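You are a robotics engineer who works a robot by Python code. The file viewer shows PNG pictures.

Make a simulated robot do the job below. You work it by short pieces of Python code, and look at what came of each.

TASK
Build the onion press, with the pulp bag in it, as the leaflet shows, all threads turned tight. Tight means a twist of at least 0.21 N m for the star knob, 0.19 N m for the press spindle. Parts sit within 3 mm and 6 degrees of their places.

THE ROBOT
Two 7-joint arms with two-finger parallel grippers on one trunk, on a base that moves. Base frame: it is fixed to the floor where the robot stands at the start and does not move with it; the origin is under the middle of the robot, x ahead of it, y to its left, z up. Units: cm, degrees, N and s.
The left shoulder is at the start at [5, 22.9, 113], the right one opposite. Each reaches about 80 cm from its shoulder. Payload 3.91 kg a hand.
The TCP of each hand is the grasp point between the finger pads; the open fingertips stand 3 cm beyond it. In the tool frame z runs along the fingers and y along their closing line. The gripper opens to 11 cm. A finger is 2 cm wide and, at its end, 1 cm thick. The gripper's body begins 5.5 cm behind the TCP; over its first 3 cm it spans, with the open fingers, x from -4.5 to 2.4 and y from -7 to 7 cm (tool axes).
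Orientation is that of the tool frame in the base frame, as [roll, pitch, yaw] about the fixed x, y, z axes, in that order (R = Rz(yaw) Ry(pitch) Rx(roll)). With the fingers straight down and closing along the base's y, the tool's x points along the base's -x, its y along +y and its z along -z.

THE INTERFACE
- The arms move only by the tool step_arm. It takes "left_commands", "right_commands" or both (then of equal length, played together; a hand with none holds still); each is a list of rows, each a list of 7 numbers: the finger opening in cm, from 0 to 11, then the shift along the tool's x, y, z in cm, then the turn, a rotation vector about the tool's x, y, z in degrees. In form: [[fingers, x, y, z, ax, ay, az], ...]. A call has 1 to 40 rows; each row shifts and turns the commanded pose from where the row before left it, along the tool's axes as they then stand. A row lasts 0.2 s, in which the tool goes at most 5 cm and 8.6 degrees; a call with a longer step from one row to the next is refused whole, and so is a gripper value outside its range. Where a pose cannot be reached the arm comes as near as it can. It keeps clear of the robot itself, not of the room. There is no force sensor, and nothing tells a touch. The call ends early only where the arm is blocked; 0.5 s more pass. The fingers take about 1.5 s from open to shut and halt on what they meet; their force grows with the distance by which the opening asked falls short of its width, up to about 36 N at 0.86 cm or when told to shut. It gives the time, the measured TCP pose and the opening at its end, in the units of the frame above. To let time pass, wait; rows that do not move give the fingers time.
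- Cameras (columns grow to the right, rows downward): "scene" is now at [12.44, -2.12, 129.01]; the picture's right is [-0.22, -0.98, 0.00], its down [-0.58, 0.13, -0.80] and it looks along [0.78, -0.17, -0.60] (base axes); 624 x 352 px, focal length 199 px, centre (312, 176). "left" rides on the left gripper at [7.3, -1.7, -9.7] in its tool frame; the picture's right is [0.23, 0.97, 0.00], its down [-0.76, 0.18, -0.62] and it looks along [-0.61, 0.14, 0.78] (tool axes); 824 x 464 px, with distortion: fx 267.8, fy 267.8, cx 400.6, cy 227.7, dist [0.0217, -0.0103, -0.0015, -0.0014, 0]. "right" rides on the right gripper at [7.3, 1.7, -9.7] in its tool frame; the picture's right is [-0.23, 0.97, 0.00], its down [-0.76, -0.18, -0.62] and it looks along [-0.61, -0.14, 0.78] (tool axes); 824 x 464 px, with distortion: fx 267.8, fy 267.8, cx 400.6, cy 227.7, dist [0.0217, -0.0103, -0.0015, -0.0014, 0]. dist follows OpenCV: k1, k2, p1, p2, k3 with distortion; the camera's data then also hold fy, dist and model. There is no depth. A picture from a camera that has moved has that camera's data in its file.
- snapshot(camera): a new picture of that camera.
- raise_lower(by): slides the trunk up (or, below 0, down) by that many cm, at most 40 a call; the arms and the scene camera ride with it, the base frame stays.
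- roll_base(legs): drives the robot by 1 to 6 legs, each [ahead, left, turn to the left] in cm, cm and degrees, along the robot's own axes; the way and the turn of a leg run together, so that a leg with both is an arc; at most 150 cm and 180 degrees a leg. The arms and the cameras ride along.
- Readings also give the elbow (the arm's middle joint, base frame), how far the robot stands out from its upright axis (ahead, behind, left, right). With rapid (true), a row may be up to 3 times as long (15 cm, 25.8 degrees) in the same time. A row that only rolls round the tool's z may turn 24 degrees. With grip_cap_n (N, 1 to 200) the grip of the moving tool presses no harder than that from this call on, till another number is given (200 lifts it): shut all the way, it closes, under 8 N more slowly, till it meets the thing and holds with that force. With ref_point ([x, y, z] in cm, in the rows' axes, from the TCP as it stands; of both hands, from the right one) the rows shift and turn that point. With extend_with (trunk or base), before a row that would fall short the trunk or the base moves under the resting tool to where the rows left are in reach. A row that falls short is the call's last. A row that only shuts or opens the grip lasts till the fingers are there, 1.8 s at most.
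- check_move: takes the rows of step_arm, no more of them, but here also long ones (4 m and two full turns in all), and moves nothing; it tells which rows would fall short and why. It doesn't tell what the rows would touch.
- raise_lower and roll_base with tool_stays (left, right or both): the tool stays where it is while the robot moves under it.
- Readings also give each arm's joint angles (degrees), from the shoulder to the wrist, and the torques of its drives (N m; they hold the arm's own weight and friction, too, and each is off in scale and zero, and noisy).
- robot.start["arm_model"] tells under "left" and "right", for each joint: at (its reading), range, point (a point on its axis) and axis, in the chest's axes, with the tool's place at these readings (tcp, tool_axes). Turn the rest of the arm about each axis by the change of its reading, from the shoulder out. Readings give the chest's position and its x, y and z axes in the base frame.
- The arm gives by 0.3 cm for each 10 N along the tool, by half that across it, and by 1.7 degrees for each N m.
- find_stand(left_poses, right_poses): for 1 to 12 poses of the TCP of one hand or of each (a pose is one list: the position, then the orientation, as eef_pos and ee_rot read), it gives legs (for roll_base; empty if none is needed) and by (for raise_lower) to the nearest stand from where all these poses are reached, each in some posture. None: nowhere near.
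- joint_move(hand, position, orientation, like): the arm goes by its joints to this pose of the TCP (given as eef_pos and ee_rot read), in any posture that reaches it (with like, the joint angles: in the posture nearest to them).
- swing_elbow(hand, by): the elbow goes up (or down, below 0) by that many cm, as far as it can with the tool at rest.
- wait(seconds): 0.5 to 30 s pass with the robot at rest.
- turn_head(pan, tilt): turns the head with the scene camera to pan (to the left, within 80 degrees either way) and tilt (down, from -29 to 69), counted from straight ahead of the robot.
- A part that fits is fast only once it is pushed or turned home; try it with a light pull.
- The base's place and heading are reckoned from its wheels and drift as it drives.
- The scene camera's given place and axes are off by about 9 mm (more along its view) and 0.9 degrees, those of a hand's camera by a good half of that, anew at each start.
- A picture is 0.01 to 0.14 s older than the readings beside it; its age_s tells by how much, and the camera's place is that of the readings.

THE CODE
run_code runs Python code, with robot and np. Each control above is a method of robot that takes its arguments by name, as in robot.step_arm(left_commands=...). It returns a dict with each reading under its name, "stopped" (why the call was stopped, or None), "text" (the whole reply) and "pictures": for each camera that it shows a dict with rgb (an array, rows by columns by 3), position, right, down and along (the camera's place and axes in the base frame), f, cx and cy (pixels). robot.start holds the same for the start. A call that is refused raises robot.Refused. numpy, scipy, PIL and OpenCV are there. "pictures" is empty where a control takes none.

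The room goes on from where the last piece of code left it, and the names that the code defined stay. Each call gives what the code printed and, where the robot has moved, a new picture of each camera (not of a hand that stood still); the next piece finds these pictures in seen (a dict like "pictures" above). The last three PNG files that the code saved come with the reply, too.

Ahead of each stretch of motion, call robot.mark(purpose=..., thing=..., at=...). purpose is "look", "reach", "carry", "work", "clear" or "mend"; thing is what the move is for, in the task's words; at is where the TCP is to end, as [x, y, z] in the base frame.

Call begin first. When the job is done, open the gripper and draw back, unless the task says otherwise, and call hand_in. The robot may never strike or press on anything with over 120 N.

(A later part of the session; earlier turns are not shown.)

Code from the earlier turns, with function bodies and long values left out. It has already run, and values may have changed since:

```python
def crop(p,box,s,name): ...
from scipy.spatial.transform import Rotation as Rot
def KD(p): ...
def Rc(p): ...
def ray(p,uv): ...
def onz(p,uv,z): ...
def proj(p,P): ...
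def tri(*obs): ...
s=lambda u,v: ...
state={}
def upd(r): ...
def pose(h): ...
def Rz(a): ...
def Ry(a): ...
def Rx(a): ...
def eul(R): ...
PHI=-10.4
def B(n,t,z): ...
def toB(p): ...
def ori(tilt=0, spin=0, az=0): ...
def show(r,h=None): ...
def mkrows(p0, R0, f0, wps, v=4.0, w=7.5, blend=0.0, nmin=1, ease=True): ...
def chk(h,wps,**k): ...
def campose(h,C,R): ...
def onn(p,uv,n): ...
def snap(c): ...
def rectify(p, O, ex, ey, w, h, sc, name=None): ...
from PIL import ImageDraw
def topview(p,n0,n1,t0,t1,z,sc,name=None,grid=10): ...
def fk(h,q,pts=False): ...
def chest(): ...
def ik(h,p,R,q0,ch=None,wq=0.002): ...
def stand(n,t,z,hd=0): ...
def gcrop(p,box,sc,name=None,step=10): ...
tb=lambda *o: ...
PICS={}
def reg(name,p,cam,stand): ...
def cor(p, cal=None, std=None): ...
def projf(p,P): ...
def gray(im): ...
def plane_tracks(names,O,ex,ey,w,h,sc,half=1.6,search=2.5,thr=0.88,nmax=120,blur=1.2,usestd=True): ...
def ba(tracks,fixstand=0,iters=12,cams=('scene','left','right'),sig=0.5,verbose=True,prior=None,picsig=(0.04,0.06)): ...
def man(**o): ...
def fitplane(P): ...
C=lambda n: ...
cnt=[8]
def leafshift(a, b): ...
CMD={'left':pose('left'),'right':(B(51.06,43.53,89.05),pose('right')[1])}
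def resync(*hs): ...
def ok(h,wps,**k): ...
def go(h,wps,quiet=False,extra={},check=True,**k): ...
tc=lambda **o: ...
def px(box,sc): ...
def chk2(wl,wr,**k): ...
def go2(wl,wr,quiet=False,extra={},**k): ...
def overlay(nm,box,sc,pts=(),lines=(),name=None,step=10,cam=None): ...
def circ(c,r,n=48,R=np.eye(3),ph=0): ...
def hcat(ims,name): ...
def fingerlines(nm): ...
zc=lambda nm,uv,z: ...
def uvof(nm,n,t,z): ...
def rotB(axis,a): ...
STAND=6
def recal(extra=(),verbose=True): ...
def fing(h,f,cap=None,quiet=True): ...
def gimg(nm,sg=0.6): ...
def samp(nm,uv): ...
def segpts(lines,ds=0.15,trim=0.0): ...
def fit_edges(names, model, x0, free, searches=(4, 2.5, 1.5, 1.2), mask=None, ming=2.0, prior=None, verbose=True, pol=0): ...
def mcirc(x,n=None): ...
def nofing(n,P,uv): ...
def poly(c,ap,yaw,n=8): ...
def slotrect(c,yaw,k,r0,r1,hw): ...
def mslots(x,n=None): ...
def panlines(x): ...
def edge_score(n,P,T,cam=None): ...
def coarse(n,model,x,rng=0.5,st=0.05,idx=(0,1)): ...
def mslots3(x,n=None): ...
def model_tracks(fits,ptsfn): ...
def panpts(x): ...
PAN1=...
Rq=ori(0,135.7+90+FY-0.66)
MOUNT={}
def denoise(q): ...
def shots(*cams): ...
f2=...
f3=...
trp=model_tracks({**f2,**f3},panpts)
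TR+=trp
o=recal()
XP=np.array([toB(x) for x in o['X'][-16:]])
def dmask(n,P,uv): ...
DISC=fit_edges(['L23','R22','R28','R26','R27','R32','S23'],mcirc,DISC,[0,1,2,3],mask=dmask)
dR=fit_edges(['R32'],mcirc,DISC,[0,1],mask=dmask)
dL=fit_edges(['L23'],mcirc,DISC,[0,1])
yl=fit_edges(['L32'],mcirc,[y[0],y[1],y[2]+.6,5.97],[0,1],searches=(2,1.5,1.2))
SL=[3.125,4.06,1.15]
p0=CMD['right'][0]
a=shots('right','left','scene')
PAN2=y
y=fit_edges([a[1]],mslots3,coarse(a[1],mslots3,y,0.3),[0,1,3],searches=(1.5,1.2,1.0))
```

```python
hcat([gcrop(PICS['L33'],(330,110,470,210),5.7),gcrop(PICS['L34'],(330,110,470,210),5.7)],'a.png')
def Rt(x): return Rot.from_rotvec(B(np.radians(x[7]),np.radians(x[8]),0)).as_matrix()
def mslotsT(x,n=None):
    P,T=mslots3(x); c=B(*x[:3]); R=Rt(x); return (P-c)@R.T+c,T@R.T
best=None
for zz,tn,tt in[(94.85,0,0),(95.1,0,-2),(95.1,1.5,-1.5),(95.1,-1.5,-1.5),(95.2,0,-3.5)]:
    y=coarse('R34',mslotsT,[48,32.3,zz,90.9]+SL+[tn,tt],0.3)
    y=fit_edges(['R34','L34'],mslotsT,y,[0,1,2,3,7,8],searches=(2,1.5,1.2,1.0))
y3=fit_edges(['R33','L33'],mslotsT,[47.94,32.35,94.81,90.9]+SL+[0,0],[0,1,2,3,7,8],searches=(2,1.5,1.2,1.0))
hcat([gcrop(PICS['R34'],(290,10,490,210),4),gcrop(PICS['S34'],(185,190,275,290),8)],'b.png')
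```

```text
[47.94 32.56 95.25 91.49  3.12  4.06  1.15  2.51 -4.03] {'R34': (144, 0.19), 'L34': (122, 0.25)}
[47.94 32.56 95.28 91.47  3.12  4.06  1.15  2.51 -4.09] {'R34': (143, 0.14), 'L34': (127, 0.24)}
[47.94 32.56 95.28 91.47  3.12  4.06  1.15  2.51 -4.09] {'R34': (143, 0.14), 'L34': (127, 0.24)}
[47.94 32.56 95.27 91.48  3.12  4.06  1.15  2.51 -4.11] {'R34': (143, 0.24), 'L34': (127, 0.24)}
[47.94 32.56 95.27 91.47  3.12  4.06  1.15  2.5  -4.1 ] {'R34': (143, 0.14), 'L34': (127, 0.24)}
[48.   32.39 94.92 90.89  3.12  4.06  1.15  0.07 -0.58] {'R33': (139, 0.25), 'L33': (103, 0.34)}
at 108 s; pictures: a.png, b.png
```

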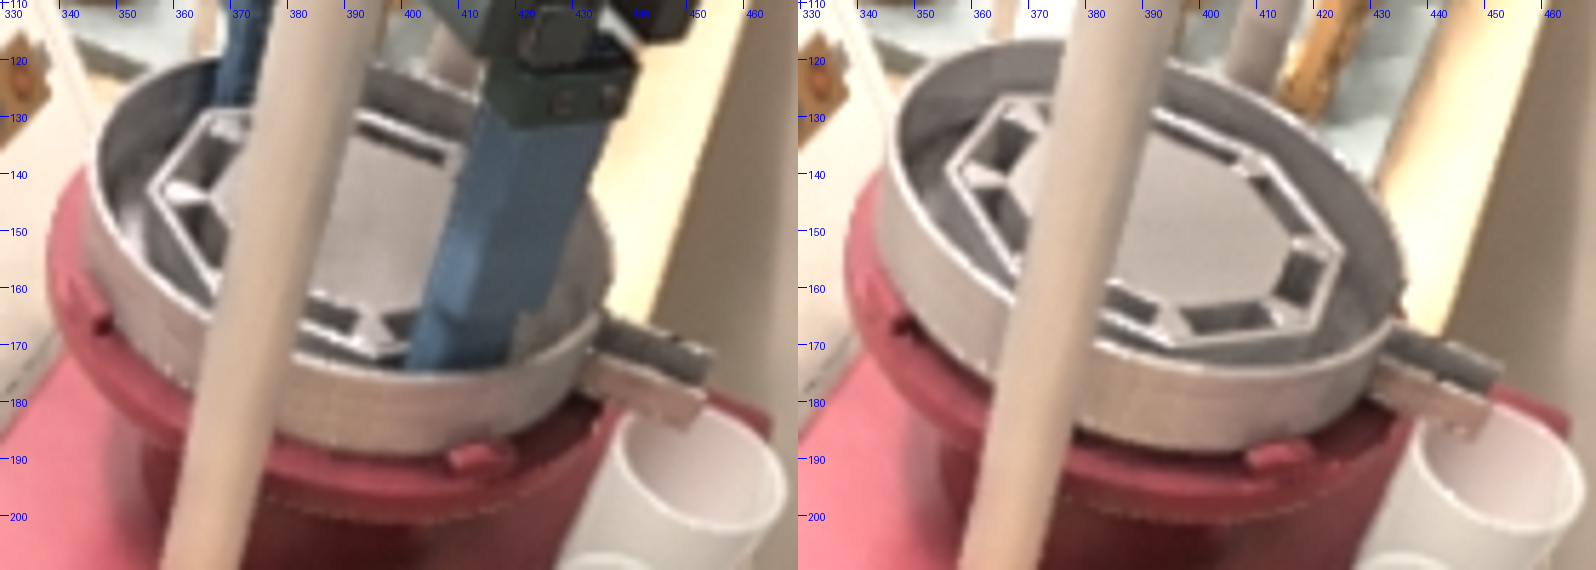

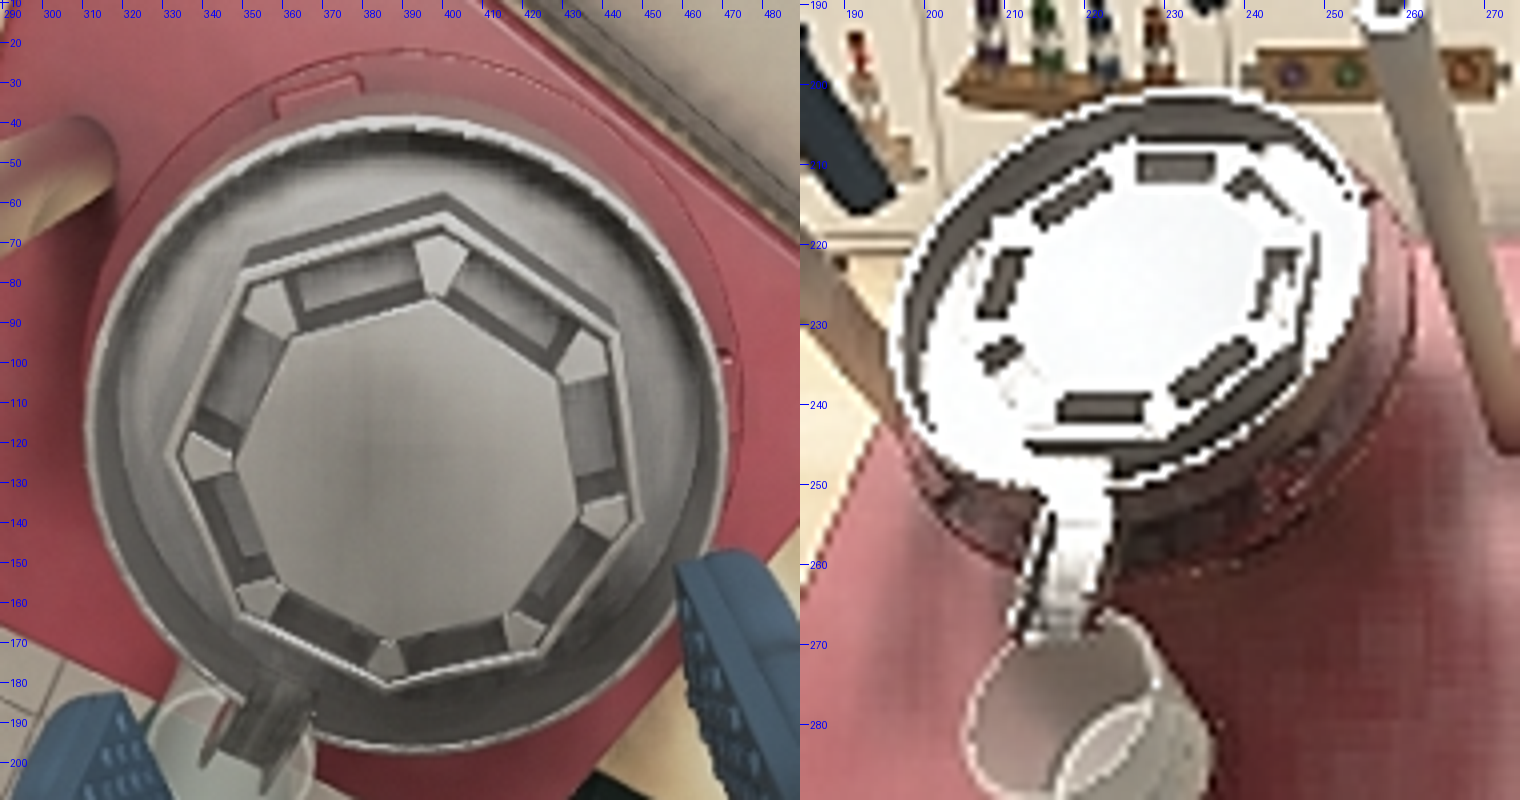

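```python
robot.mark(purpose="mend",thing="pan",at=list(B(47.7,32.2,97.9)))
c0=B(48.0,32.5,0)
r=go('right',[(c0+B(0,0,103),Rq,1),(c0+B(0,0,99),Rq,0)],v=1.5,quiet=True)
r=go('right',[(c0+B(0,0,98.15),Rq,0)],v=0.3)
r=go('right',[(c0+B(-0.25,-0.25,98.1),Rq,0)],v=0.12)
a=shots('left','right')
hcat([gcrop(PICS['L33'],(330,110,470,210),5.7),gcrop(PICS[a[0]],(330,110,470,210),5.7)],'a.png')
y=fit_edges(a,mslotsT,[47.9,32.4,95.1,91]+SL+[1,-2],[0,1,2,3,7,8],searches=(4,3,2,1.5,1.2,1.0))
```

```text
t 111.8 stopped None
right pos [53.33, 23.16, 98.41] B [48.27 32.41 98.41] rot [-180.0, 0.0, 35.5] gap 0.0 q [102.6, -17.0, -103.3, 71.9, -73.0, 78.1, 40.3] tau [9.48, 2.01, 3.56, -0.1, 0.05, -0.25, 0.04] elbowB [ 44.46   3.22 123.04]
  err B [ 0.27 -0.09  0.26] [0.   0.   0.04]
t 113.0 stopped None
right pos [52.89, 23.0, 98.13] B [47.87 32.17 98.13] rot [-179.9, 0.0, 35.5] gap 0.0 q [102.6, -16.5, -103.4, 73.1, -73.2, 77.7, 41.0] tau [11.67, 2.56, 4.93, -1.26, 0.02, 0.06, -0.06] elbowB [ 44.18   2.77 122.71]
  err B [ 0.12 -0.08  0.03] [0.1  0.   0.04]
shots ['L35', 'R35']
[47.76 32.29 94.84 91.61  3.12  4.06  1.15 -0.11 -1.81] {'L35': (121, 0.24), 'R35': (121, 0.15)}
at 113 s; pictures: scene, right, a.png
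```

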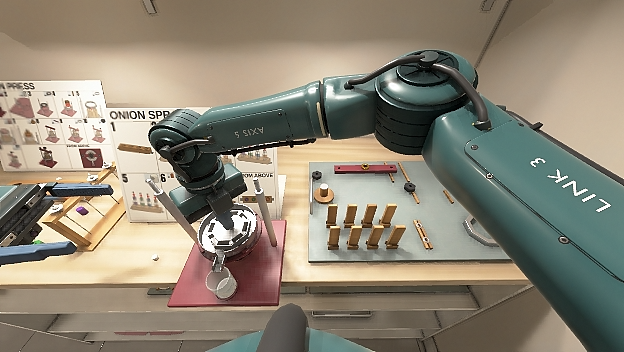

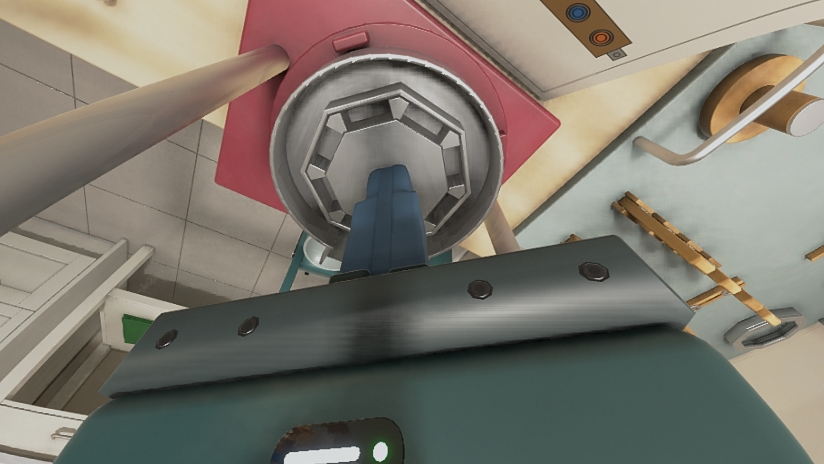

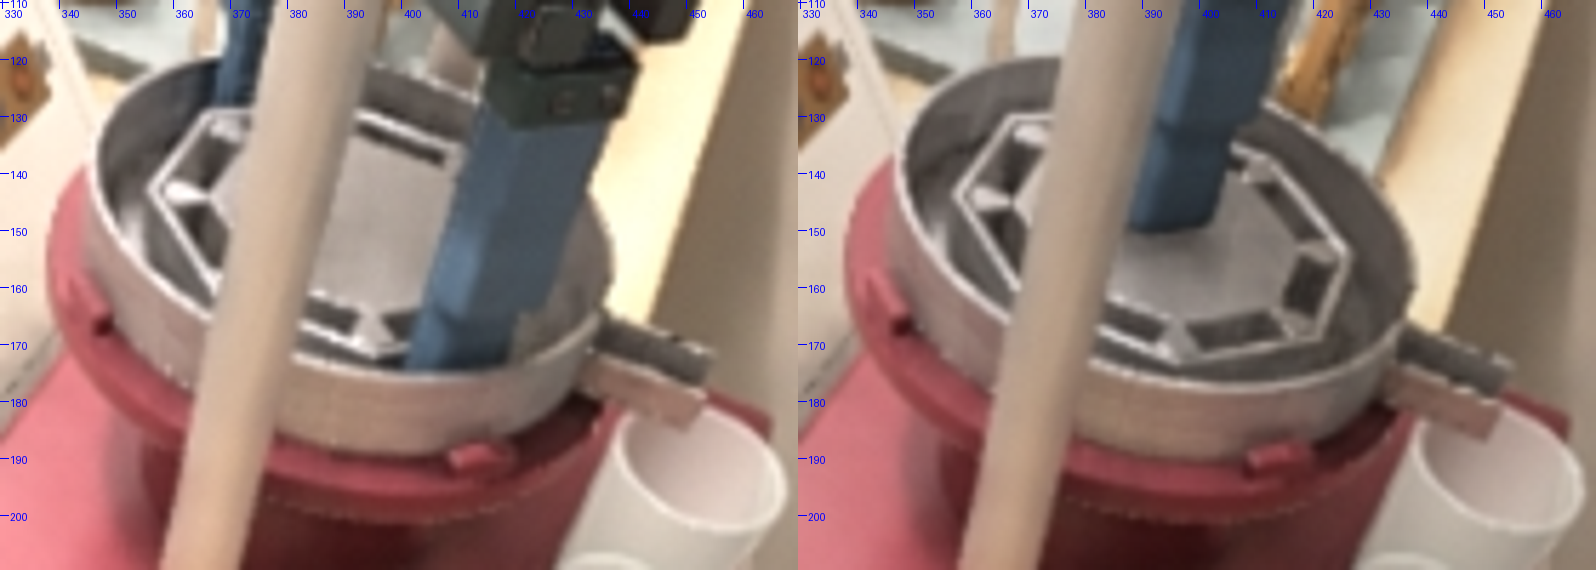

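```python
def mcircT(x,n=None):
    R=Rot.from_rotvec(B(np.radians(x[4]),np.radians(x[5]),0)).as_matrix(); return segpts([circ(B(*x[:3]),x[3],96,R)])
DT=fit_edges(['L23','R22','R28','R26','R27','R32','S23','L22','L21','R21'],mcircT,list(DISC)+[0,-1],[0,1,2,3,4,5],mask=dmask)
D0=fit_edges(['L7','L11','R11','L12','R12'],mcircT,[89.2,49.4,93.1,6.8,0,0],[0,1,2,3,4,5],searches=(5,4,2.5,1.5,1.2))
fit_edges(['R29','R30','R25','R24','R21','L21'],mslotsT,[65.33,-5.5,87.86,0.7]+SL+[0,0],[0,1,2,3,7,8],searches=(2,1.5,1.2,1.0))
for n in('R35','R30','R33'):
    x0_={'R35':y,'R30':[65.33,-5.5,87.86,0.7]+SL+[0,0],'R33':y3}[n]
    fit_edges([n],mslotsT,x0_,[0,1,2,3,7,8],searches=(2,1.5,1.2,1.0))
```

```text
[47.9  32.31 93.14  6.8  -0.06 -1.4 ] {'L23': (76, 0.2), 'R22': (89, 0.29), 'R28': (36, 0.45), 'R26': (33, 0.32), 'R27': (24, 0.46), 'R32': (22, 0.3), 'S23': (90, 0.3), 'L22': (85, 0.28), 'L21': (68, 0.38), 'R21': (71, 0.31)}
[88.79 50.2  93.26  6.8  -0.36  0.36] {'L7': (86, 0.31), 'L11': (88, 0.23), 'R11': (89, 0.42), 'L12': (72, 0.36), 'R12': (75, 0.22)}
[65.3  -5.53 87.84  0.77  3.12  4.06  1.15 -0.09  0.  ] {'R29': (136, 0.25), 'R30': (137, 0.24), 'R25': (144, 0.25), 'R24': (56, 0.31), 'R21': (144, 0.13), 'L21': (135, 0.38)}
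[47.73 32.27 94.79 91.55  3.12  4.06  1.15 -0.13 -1.67] {'R35': (121, 0.16)}
[65.3  -5.56 87.86  0.71  3.12  4.06  1.15  0.25  0.22] {'R30': (142, 0.17)}
[47.93 32.35 94.8  90.9   3.12  4.06  1.15 -0.32  0.07] {'R33': (144, 0.15)}
at 113 s; pictures: none, as the robot has not moved
```

```python
def cylsil(n,p0,p1,r,k=24):
    o=C(n)['position'];ax=(p1-p0)/np.linalg.norm(p1-p0);L=[]
    v=o-p0;v=v-ax*(v@ax);d=np.linalg.norm(v);v/=d;w=np.cross(ax,v)
    for sg in(-1,1):
        off=r*(r/d*v+sg*np.sqrt(1-(r/d)**2)*w);L.append([p0+off,p1+off])
    return segpts(L,k)
def mpost(x,n): return cylsil(n,B(x[0],x[1],87.5),B(x[2],x[3],105.5),x[4])
pl=fit_edges(['L23','L22','R34','R35','S23','S22','S34'],mpost,[47.9,41.1,47.7,41.1,0.75],[0,1,2,3,4],searches=(6,4,2.5,1.5,1.2))
pr=fit_edges(['L23','R22','R23','S23','S22','S34'],mpost,[48.2,23.5,48.0,23.5,0.75],[0,1,2,3,4],searches=(6,4,2.5,1.5,1.2))
print(np.degrees((pl[2:4]-pl[:2])/18),np.degrees((pr[2:4]-pr[:2])/18))
hcat([gcrop(PICS['R35'],(400,0,600,150),4),gcrop(PICS['L23'],(260,170,360,270),6)],'a.png')
gcrop(PICS['R23'],(90,190,260,320),8,'b.png');gcrop(PICS['R22'],(60,20,260,120),7,'c.png');
```

```text
[47.91 41.17 47.33 41.14  0.74] {'L23': (47, 0.19), 'L22': (43, 0.32), 'R34': (48, 0.14), 'R35': (7, 0.77), 'S23': (46, 0.17), 'S22': (46, 0.3), 'S34': (45, 0.16)}
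[48.17 23.55 47.62 23.52  0.75] {'L23': (35, 0.2), 'R22': (45, 0.2), 'R23': (47, 0.07), 'S23': (48, 0.18), 'S22': (46, 0.29), 'S34': (47, 0.17)}
[-1.84 -0.1 ] [-1.75 -0.08]
at 113 s; pictures: a.png, b.png, c.png
```

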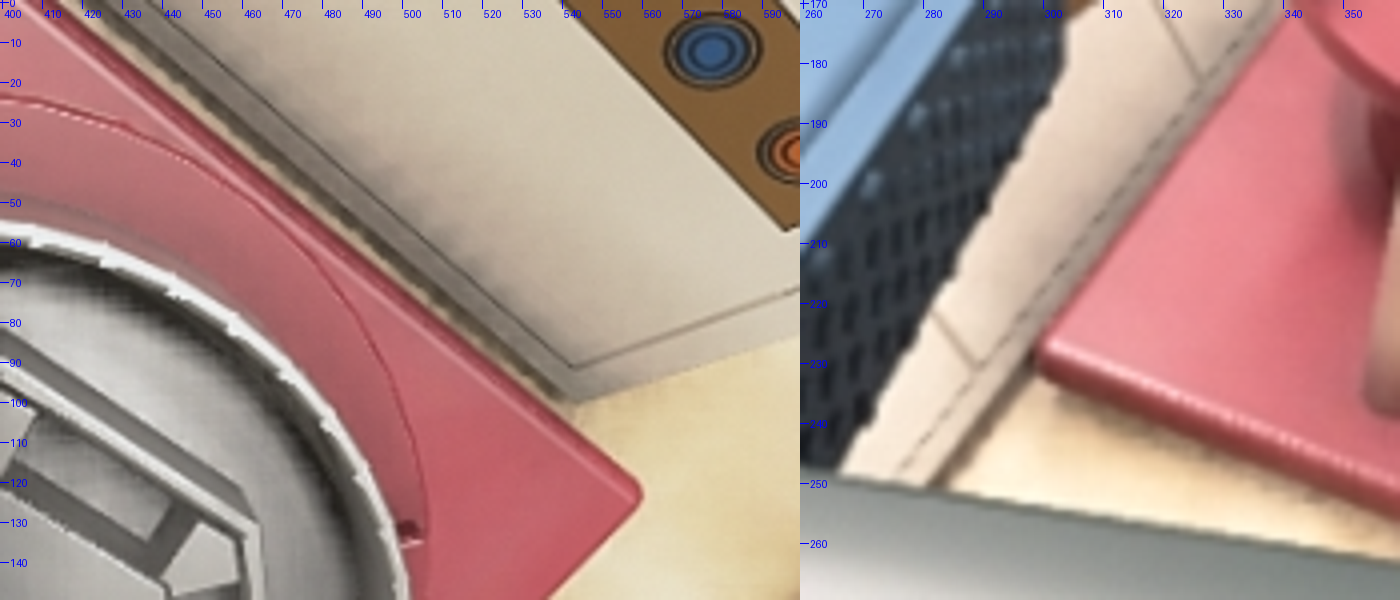

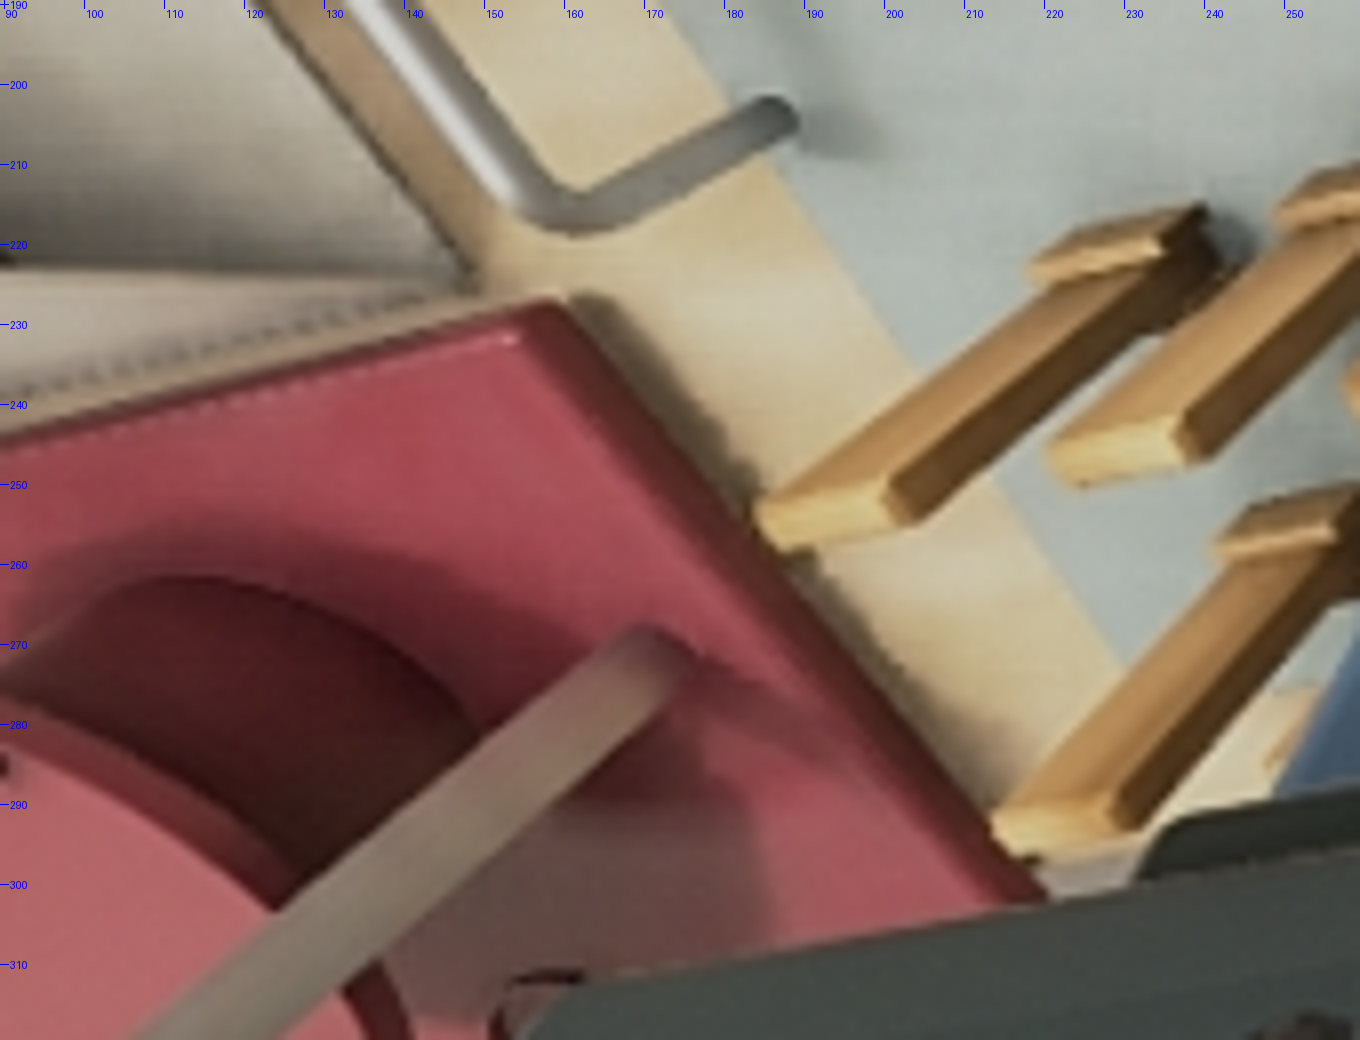

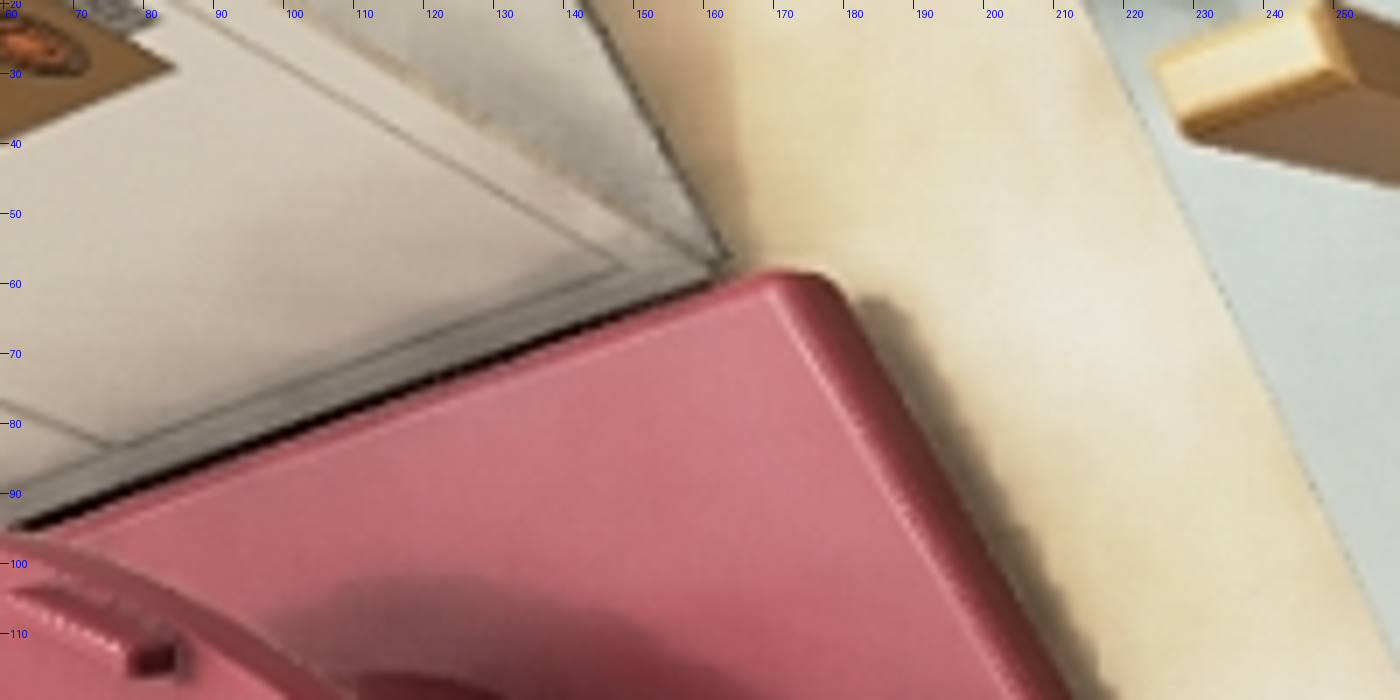

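```python
RF=rotB((0,1,0),-1.8)@rotB((1,0,0),0.09); UF=RF@np.array([0,0,1.])
r=go('right',[(B(47.7,32.3,97.6),RF@Rq,0)],v=0.3,w=1)
a=shots('right')
PAN2=fit_edges(a,mslotsT,y,[0,1,2,3],searches=(2,1.5,1.2,1.0))
hcat([topview(C('R22'),44,58,-10,13,94.15,34,None,1),topview(C('R21'),44,58,-10,13,94.15,34,None,1)],'a.png')
hcat([topview(C('R23'),44,58,-10,13,94.15,34,None,1),topview(C('R17'),44,58,-10,13,94.15,34,None,1)],'b.png')
gcrop(PICS['R22'],(210,0,470,130),6,'c.png');
```

```text
t 114.0 stopped None
right pos [52.91, 23.05, 97.91] B [47.88 32.22 97.91] rot [178.7, -1.3, 35.3] gap 0.0 q [103.1, -16.5, -104.1, 74.6, -74.6, 76.5, 42.7] tau [9.41, 0.82, 3.87, -0.46, 0.32, 0.05, -0.04] elbowB [ 44.51   3.19 123.01]
  err B [ 0.18 -0.08  0.31] [-0.07 -0.02  0.26]
shots ['R36']
[47.85 32.26 94.77 91.47  3.12  4.06  1.15 -0.11 -1.81] {'R36': (122, 0.15)}
at 114 s; pictures: scene, a.png, b.png, c.png
```

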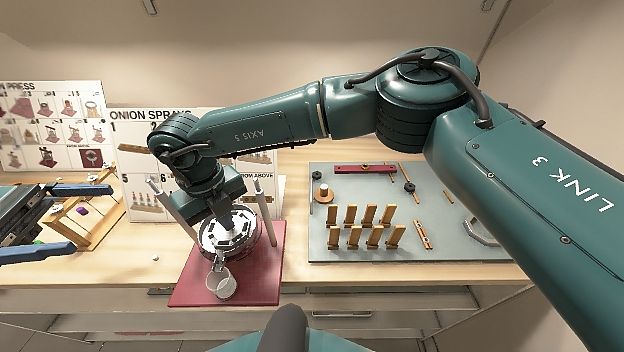

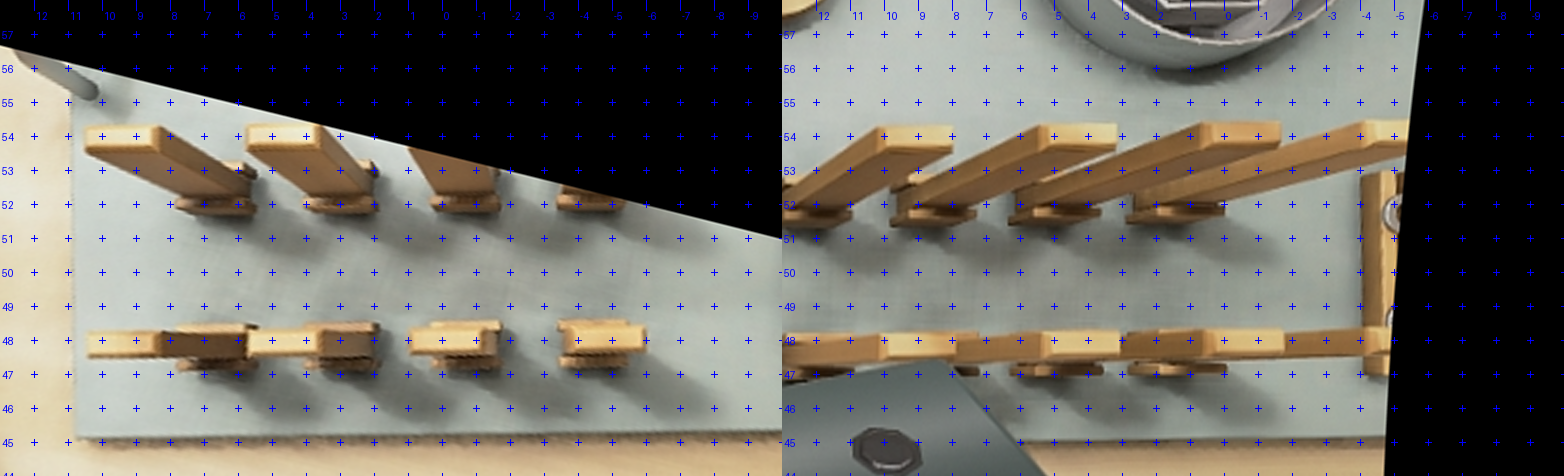

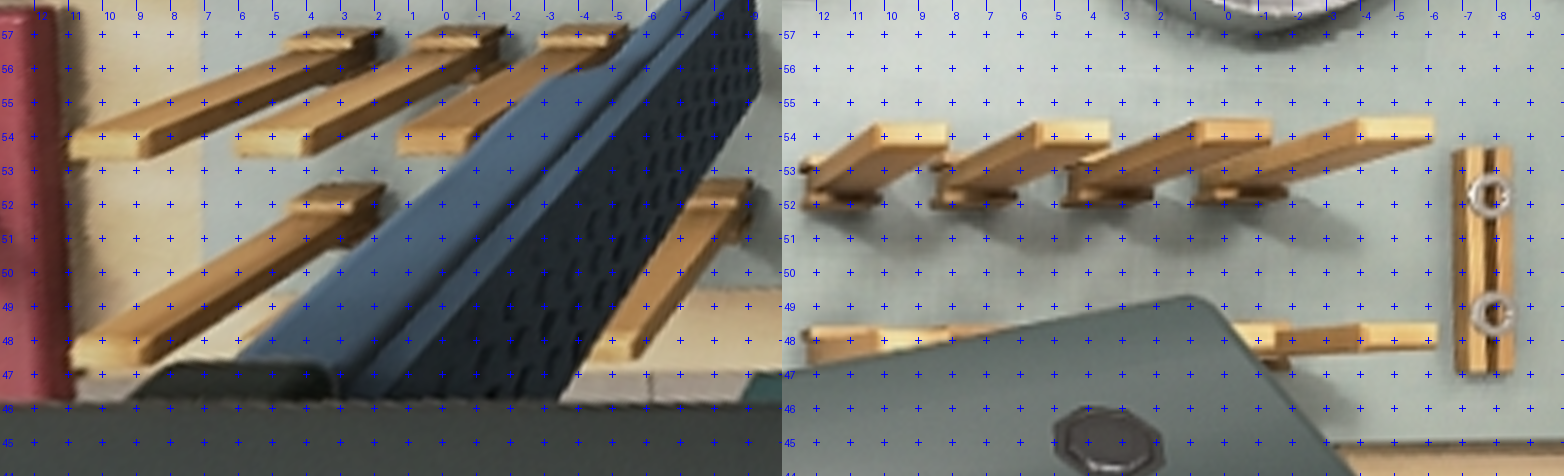

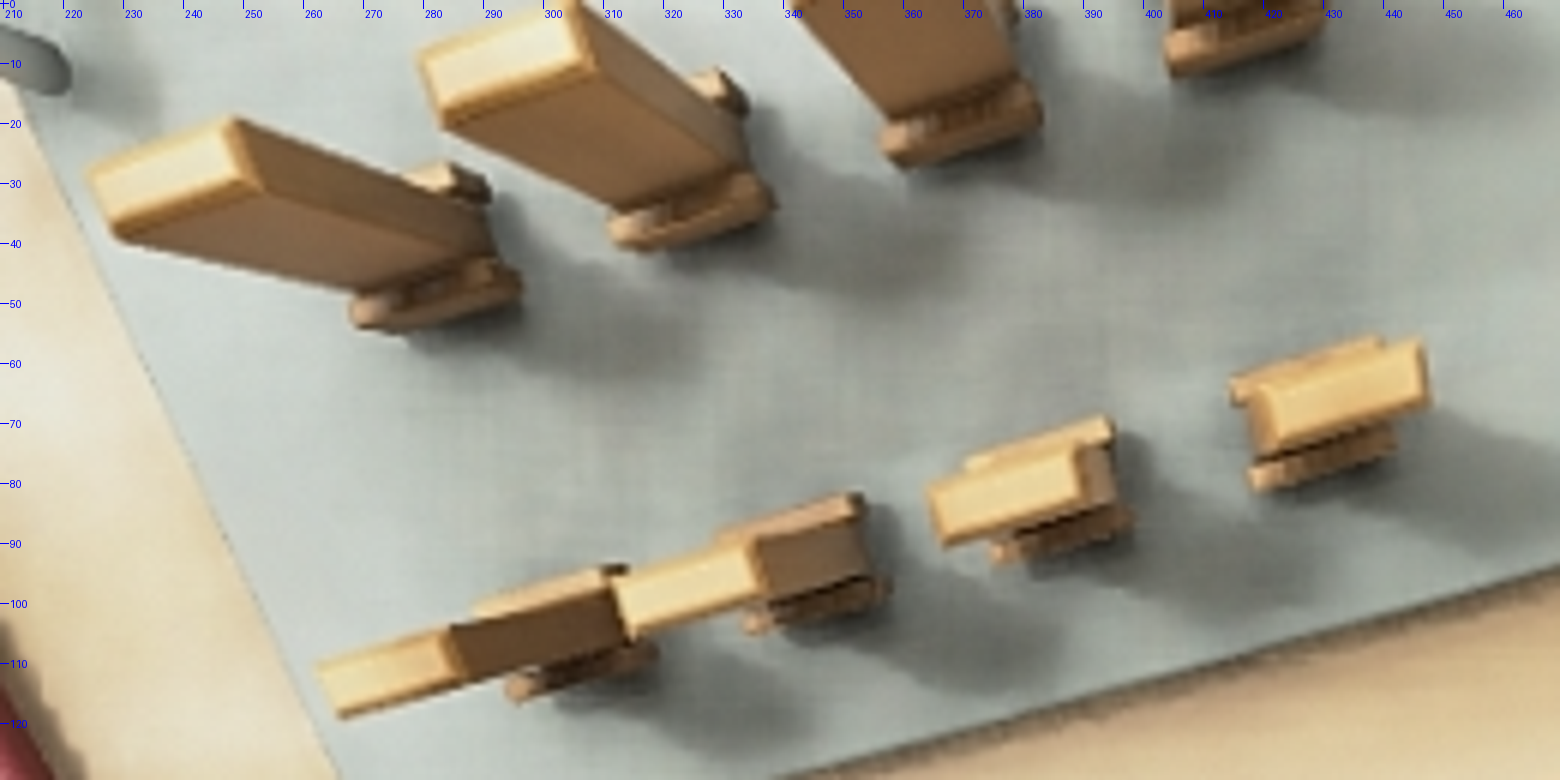

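```python
def box_sil(o,c,R,dims,r,per=(5,3,14),trim=0.12,keep=None):
    h=np.array(dims)/2-r;ol=R.T@(o-c);P=[];T=[]
    for ax in range(3):
        i,j=[k for k in range(3) if k!=ax]
        for si in(-1,1):
            for sj in(-1,1):
                if (si*ol[i]>h[i])==(sj*ol[j]>h[j]): continue
                e=np.zeros(3);e[i]=si*h[i];e[j]=sj*h[j];v=ol-e;v[ax]=0;v/=np.linalg.norm(v)
                w=np.zeros(3);w[i]=-v[j];w[j]=v[i]
                if w[i]*si+w[j]*sj<0:w=-w
                n=per[ax]
                for f in((np.arange(n)+.5)/n*2-1)*(1-trim):
                    q=e+r*w;q[ax]=f*h[ax]
                    if keep is None or keep(q): P.append(c+R@q);T.append(R[:,ax])
    return np.array(P),np.array(T)
class Frozen:
    # keeps the set of silhouette edges fixed during a fit
    def __init__(s,fn,x0): s.fn=fn;s.x0=np.array(x0,float);s.cache={}
    def __call__(s,x,n):
        if n not in s.cache:
            c,R,dims,keep=s.fn(s.x0,n);P,T=box_sil(C(n)['position'],c,R,dims,0.1,keep=keep);s.cache[n]=((P-c)@R/np.array(dims),T@R)
        c,R,dims,keep=s.fn(x,n);Pl,Tl=s.cache[n];return c+(Pl*np.array(dims))@R.T,Tl@R.T
def tray_stave(x,n):
    # x: top n,t,z,yaw,lean_n,lean_t,width,thick ; box axes: 0 width,1 thick,2 up
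    R=rotB((0,1,0),x[4])@rotB((1,0,0),-x[5])@Rz(PHI+90+x[3]);return B(*x[:3])-4.2*R[:,2],R,(x[6],x[7],8.4),(lambda q:q[2]>-2.3)
STV={}
for i,n0 in enumerate((47.88,53.92)):
    for j in range(4):
        x0=[n0+0.06*j,9.3-4.75*j,94.38,0.8,0,0,2.15,0.78]
        nms=['R22','R21','R17','R18','R23','S23','R33'] 
        STV[(i,j)]=fit_edges(nms,Frozen(tray_stave,x0),x0,[0,1,2,4,5,6,7],searches=(2.5,1.5,1.2),verbose=False);print(i,j,STV[(i,j)])
```

```text
0 0 [47.84  9.27 94.41  0.8  -0.76  0.97  2.23  0.82]
0 1 [47.86  4.51 94.29  0.8  -1.14 -0.59  2.34  0.88]
0 2 [48.06 -0.27 94.34  0.8   1.1  -0.44  2.3   0.63]
0 3 [47.99 -5.11 94.61  0.8  -0.69  0.19  1.74  0.84]
1 0 [53.88  9.29 94.51  0.8   0.23 -0.1   2.23  0.8 ]
1 1 [53.9   4.58 94.53  0.8   0.06 -0.07  2.24  0.84]
1 2 [53.96 -0.12 94.51  0.8  -0.02 -0.05  2.3   0.82]
1 3 [54.   -4.87 94.49  0.8  -0.32  0.41  2.19  0.83]
at 114 s; pictures: none, as the robot has not moved
```

```python
def stpos(i,j): return np.array([(47.85,53.88)[i]+0.04*j,9.29-4.72*j,94.5])
RS=ori(0,270.6)
def to_stave(i,j,pre):
    sp=stpos(i,j); robot.mark(purpose="reach",thing="stave",at=list(B(sp[0],sp[1],95.9)))
    r=go('right',pre+[(B(sp[0],sp[1]+1.0,104),RS,2.6),(B(sp[0],sp[1],98.6),RS,2.6)],blend=2,quiet=True)
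    a=shots('right'); x0=list(sp)+[0.6,0,0,2.2,0.8]
    fz=Frozen(tray_stave,x0); x=fit_edges(a,fz,coarse(a[0],fz,x0,0.3),[0,1,4,5],searches=(2,1.5,1.2),prior=[.3,.3,.5,.5])
    return a[0],x,fz
def ptsov(nm,box,sc,Ps,name=None,lines=()):
    im=overlay(nm,box,sc,lines=lines);d=ImageDraw.Draw(im)
    for x,y in (projf(C(nm),Ps)-np.array(box[:2])+.5)*sc: d.ellipse([x-1.5,y-1.5,x+1.5,y+1.5],fill=(255,0,0))
    if name: im.save(name)
    return im
robot.mark(purpose="clear",thing="pan",at=list(B(47,32,111)))
nm,x,fz=to_stave(0,0,[(B(47.3,32.2,106),ori(0,230),0.5),(B(47,30,113.5),ori(0,240),2),(B(47.5,17,113.5),ori(0,262),2.6)])
show(state,'right')
ptsov(nm,(320,90,470,230),7,fz(x,nm)[0],'a.png',fingerlines(nm));
```

```text
shots ['R37']
[47.96  9.27 94.5   0.6   0.32 -1.43  2.2   0.8 ] {'R37': (29, 0.24)}
t 117.3 stopped None
right pos [48.9, 0.43, 98.62] B [48.02  9.25 98.62] rot [180.0, 0.1, 80.1] gap 2.58 q [99.2, 27.5, -98.9, 114.4, -84.6, 82.5, -4.0] tau [11.35, 0.35, 4.96, 0.06, 0.03, -0.02, -0.03] elbowB [ 44.3  -20.38 121.35]
at 117 s; pictures: scene, right, a.png
```

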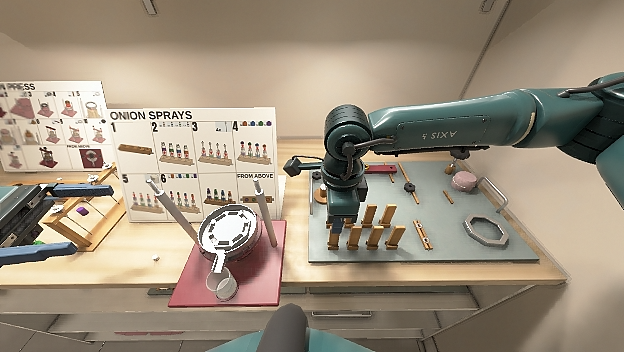

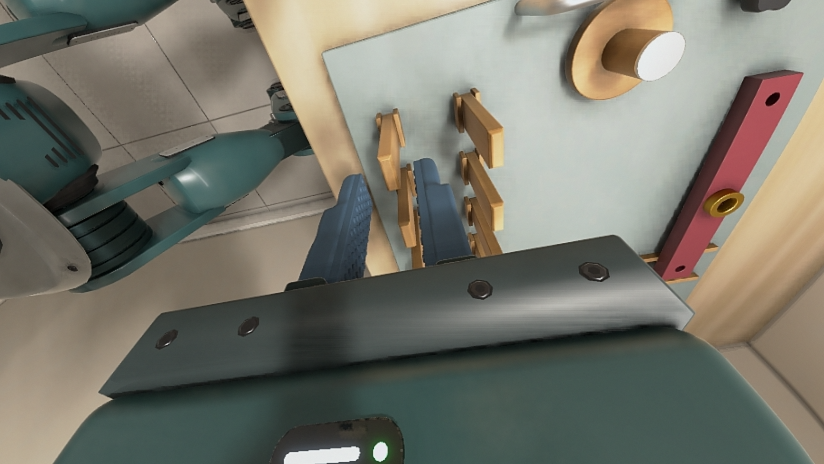

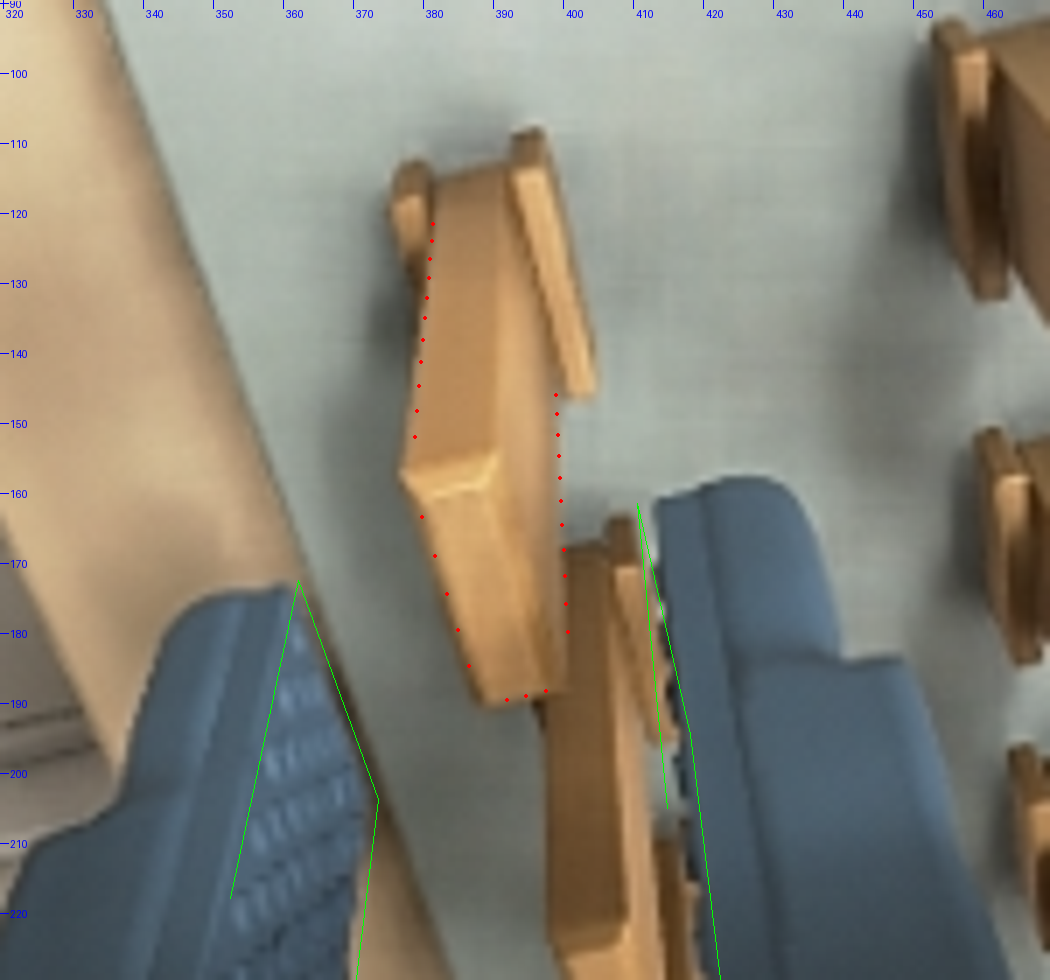

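```python
LST=8.5
def pick_stave(nm,x,zt=95.9):
    tp=toB(PICS[nm]['tcp'][0]); d=np.r_[x[:2]-tp[:2],0]; print('pick corr',d)
    assert np.abs(d).max()<0.5
    T=CMD['right'][0]+B(*d); T[2]=zt
    go('right',[(T,RS,1.9)],v=1.6,quiet=True)
    r=fing('right',0,cap=22)
    assert 0.5<r['right_finger_gap']<1.0
    return T
PANC=B(47.82,32.29,94.82);PYAW=1.5
def slot_top(k,pc=None,yaw=None): return (PANC if pc is None else pc)+RF@Rz(PHI+(PYAW if yaw is None else yaw)+45*k)@np.array([3.59,0,0])
def hand_stave(x,n):
    # x: bottom centre in tool x,y,z ; tilt about tool y, tool x (deg) ; width, thick
    p_,R_=PICS[n]['tcp'];R=R_@Ry(x[3])@Rx(x[4])
    return p_+R_@np.array(x[:3])-4.25*R[:,2],R,(x[5],x[6],LST),(lambda q:q[2]>-0.8)
def carry_stave(T,k,s,zb=9.9,hov=0.7,zt=112.6):
    Rk=RF@ori(0,s); st_=slot_top(k); Tk=st_+UF*(zb+hov); out=RF@Rz(PHI+PYAW+45*k)@np.array([1,0,0.])
    tb_=toB(Tk); p0=toB(T); side=43.0 if tb_[0]<47.6 else 52.0
    sm=lambda f:RF@ori(0,270.6+(s-270.6)*f)
    wp=[(T+B(0,0,4),RS,0),(B(p0[0],p0[1]+0.5,106),sm(0.15),0),(B((side+p0[0])/2,max(p0[1]+4,14),zt-1),sm(0.5),0),(B(side,23,zt+0.5),sm(0.8),0),(Tk+0.7*out+UF*(zt-tb_[2]),Rk,0),(Tk+0.5*out+UF*4,Rk,0),(Tk,Rk,0)]
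    robot.mark(purpose="carry",thing="stave",at=list(st_+UF*(zb-1.55)))
    return go('right',wp,blend=1,quiet=True)
T=pick_stave(nm,x)
carry_stave(T,5,316.5)
a=shots('right','left');show(state,'right')
hx0=[0,0,9.9,0,0,2.2,0.8];fz=Frozen(hand_stave,hx0)
px0=list(toB(PANC))+[PYAW]+SL+[-0.09,-1.8]
pf=fit_edges([a[0]],mslotsT,coarse(a[0],mslotsT,px0,0.3),[0,1,3],searches=(1.5,1.2,1.0))
def panlinesT(x):
    c=B(*x[:3]);R=Rt(x);return [(L-c)@R.T+c for L in panlines(x)]
ptsov(a[0],(270,50,490,210),7,fz(np.array(hx0),a[0])[0],'a.png',panlinesT(pf));
```

```text
pick corr [-0.07  0.04  0.  ]
gap 0.72 t 119.3 None
shots ['R38', 'L38']
t 123.0 stopped None
right pos [49.76, 20.9, 105.26] B [ 45.17  29.54 105.26] rot [178.8, 1.2, 126.3] gap 0.72 q [103.8, -9.8, -89.9, 84.5, -77.9, 89.3, -41.8] tau [10.26, 1.8, 5.28, -0.74, -0.11, -0.14, -0.01] elbowB [ 45.11  -0.46 124.15]
[47.76 32.34 94.82  1.37  3.12  4.06  1.15 -0.09 -1.8 ] {'R38': (126, 0.13)}
at 123 s; pictures: scene, right, a.png
```

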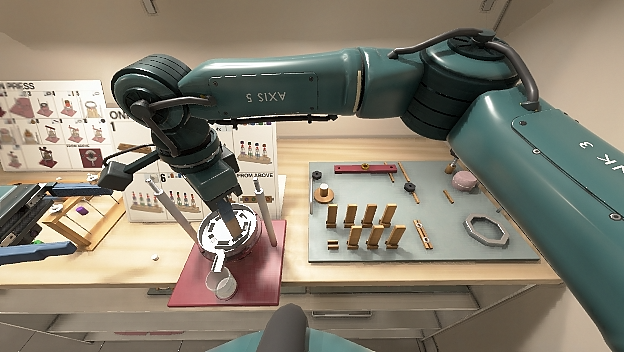

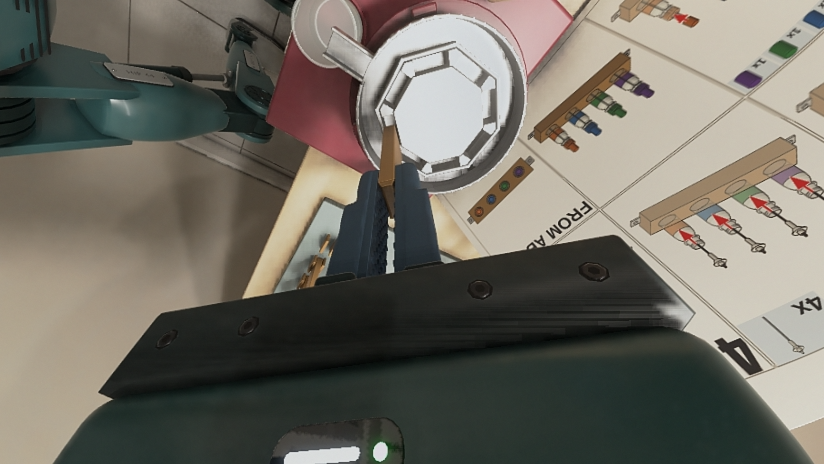

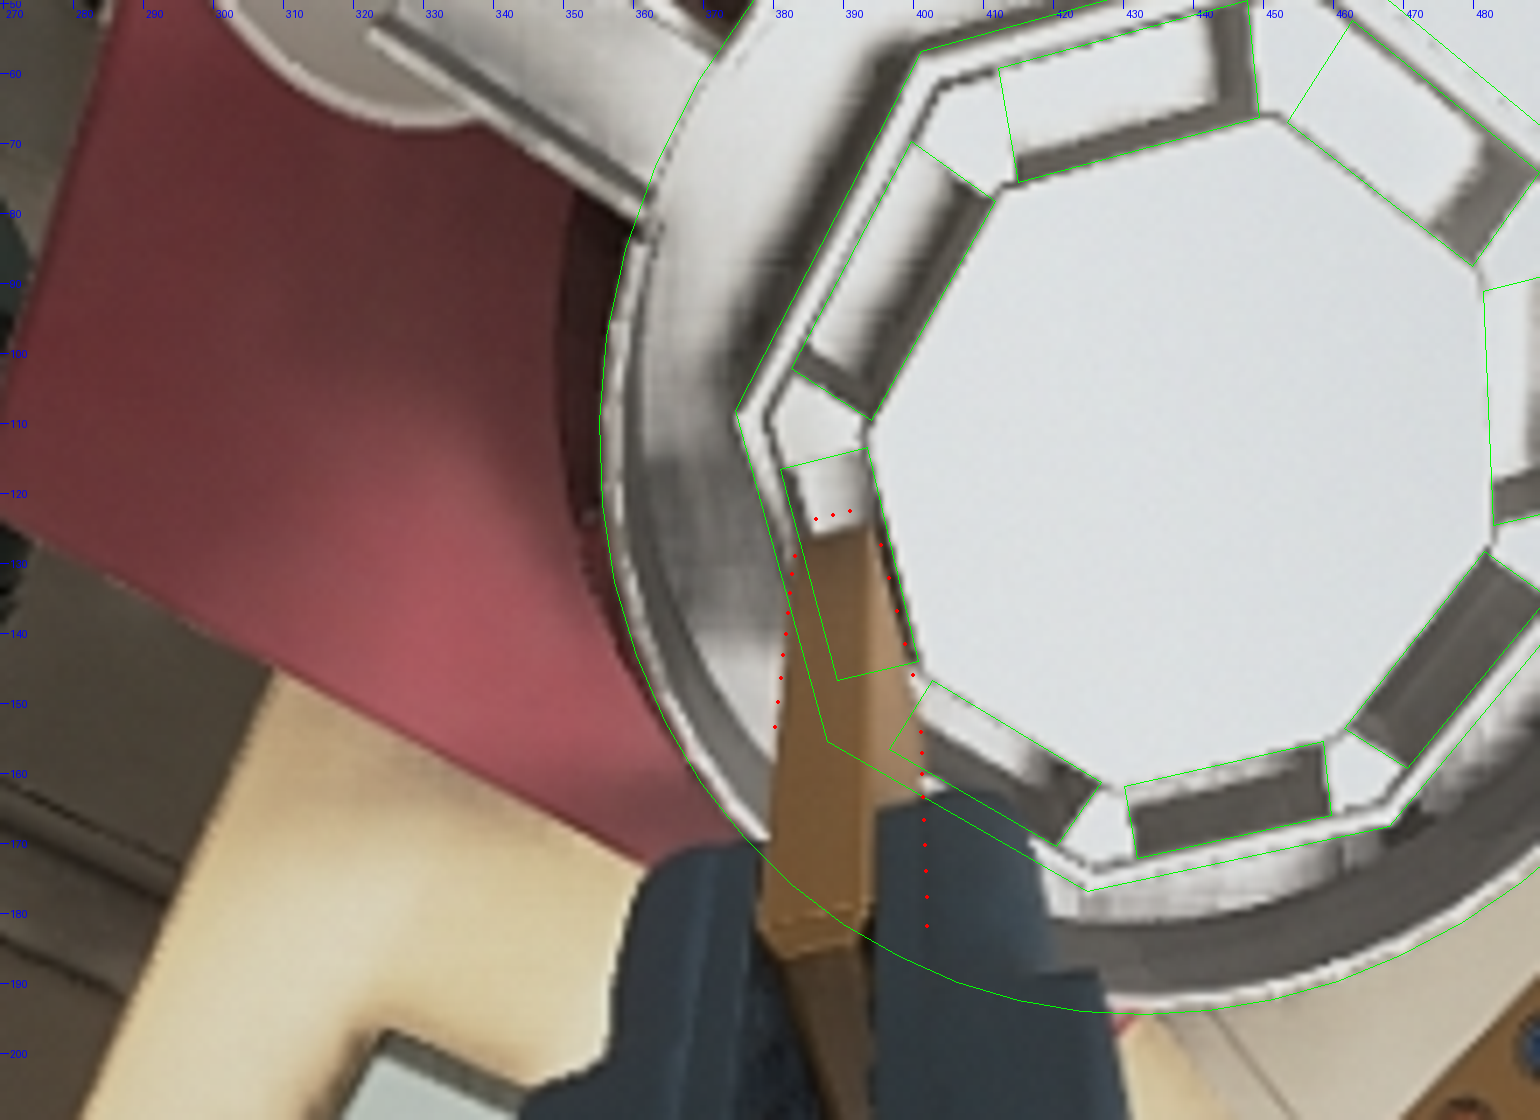

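```python
print('tray bottom edge',zc('R37',(386.5,114.2),86.0),zc('R37',(386.5,114.2),86.3),'top near edge',zc('R37',(384,155.6),94.35))
def hs2(x,n):
    p_,R_=PICS['R38']['tcp'];R=R_@Ry(x[3])@Rx(x[4])
    return p_+R_@np.array(x[:3])-4.25*R[:,2],R,(x[5],x[6],LST),(lambda q:q[2]>-0.8)
def hmask(n,P,uv): return uv[:,1]<161 if n[0]=='R' else np.ones(len(P),bool)
fz2=Frozen(hs2,hx0)
h1=fit_edges(['R38'],fz2,[-0.1,0,9.9,0,0,2.2,0.8],[0,1,6],searches=(2,1.5,1.2),mask=hmask)
pl_=fit_edges(['L38'],mslotsT,coarse('L38',mslotsT,px0,0.3),[0,1],searches=(1.5,1.2,1.0))
hcat([ptsov('L38',(385,85,455,180),11,fz2(h1,'L38')[0],None,panlinesT(pl_)),ptsov('R38',(365,105,415,200),11,fz2(h1,'R38')[0])],'a.png')
```

```text
tray bottom edge [47.76 10.19 86.  ] [47.79 10.27 86.3 ] top near edge [47.88 10.32 94.35]
[-0.14 -0.02  9.9   0.    0.    2.2   0.82] {'R38': (14, 0.26)}
[47.8  32.27 94.82  1.5   3.12  4.06  1.15 -0.09 -1.8 ] {'L38': (129, 0.23)}
at 123 s; pictures: a.png
```

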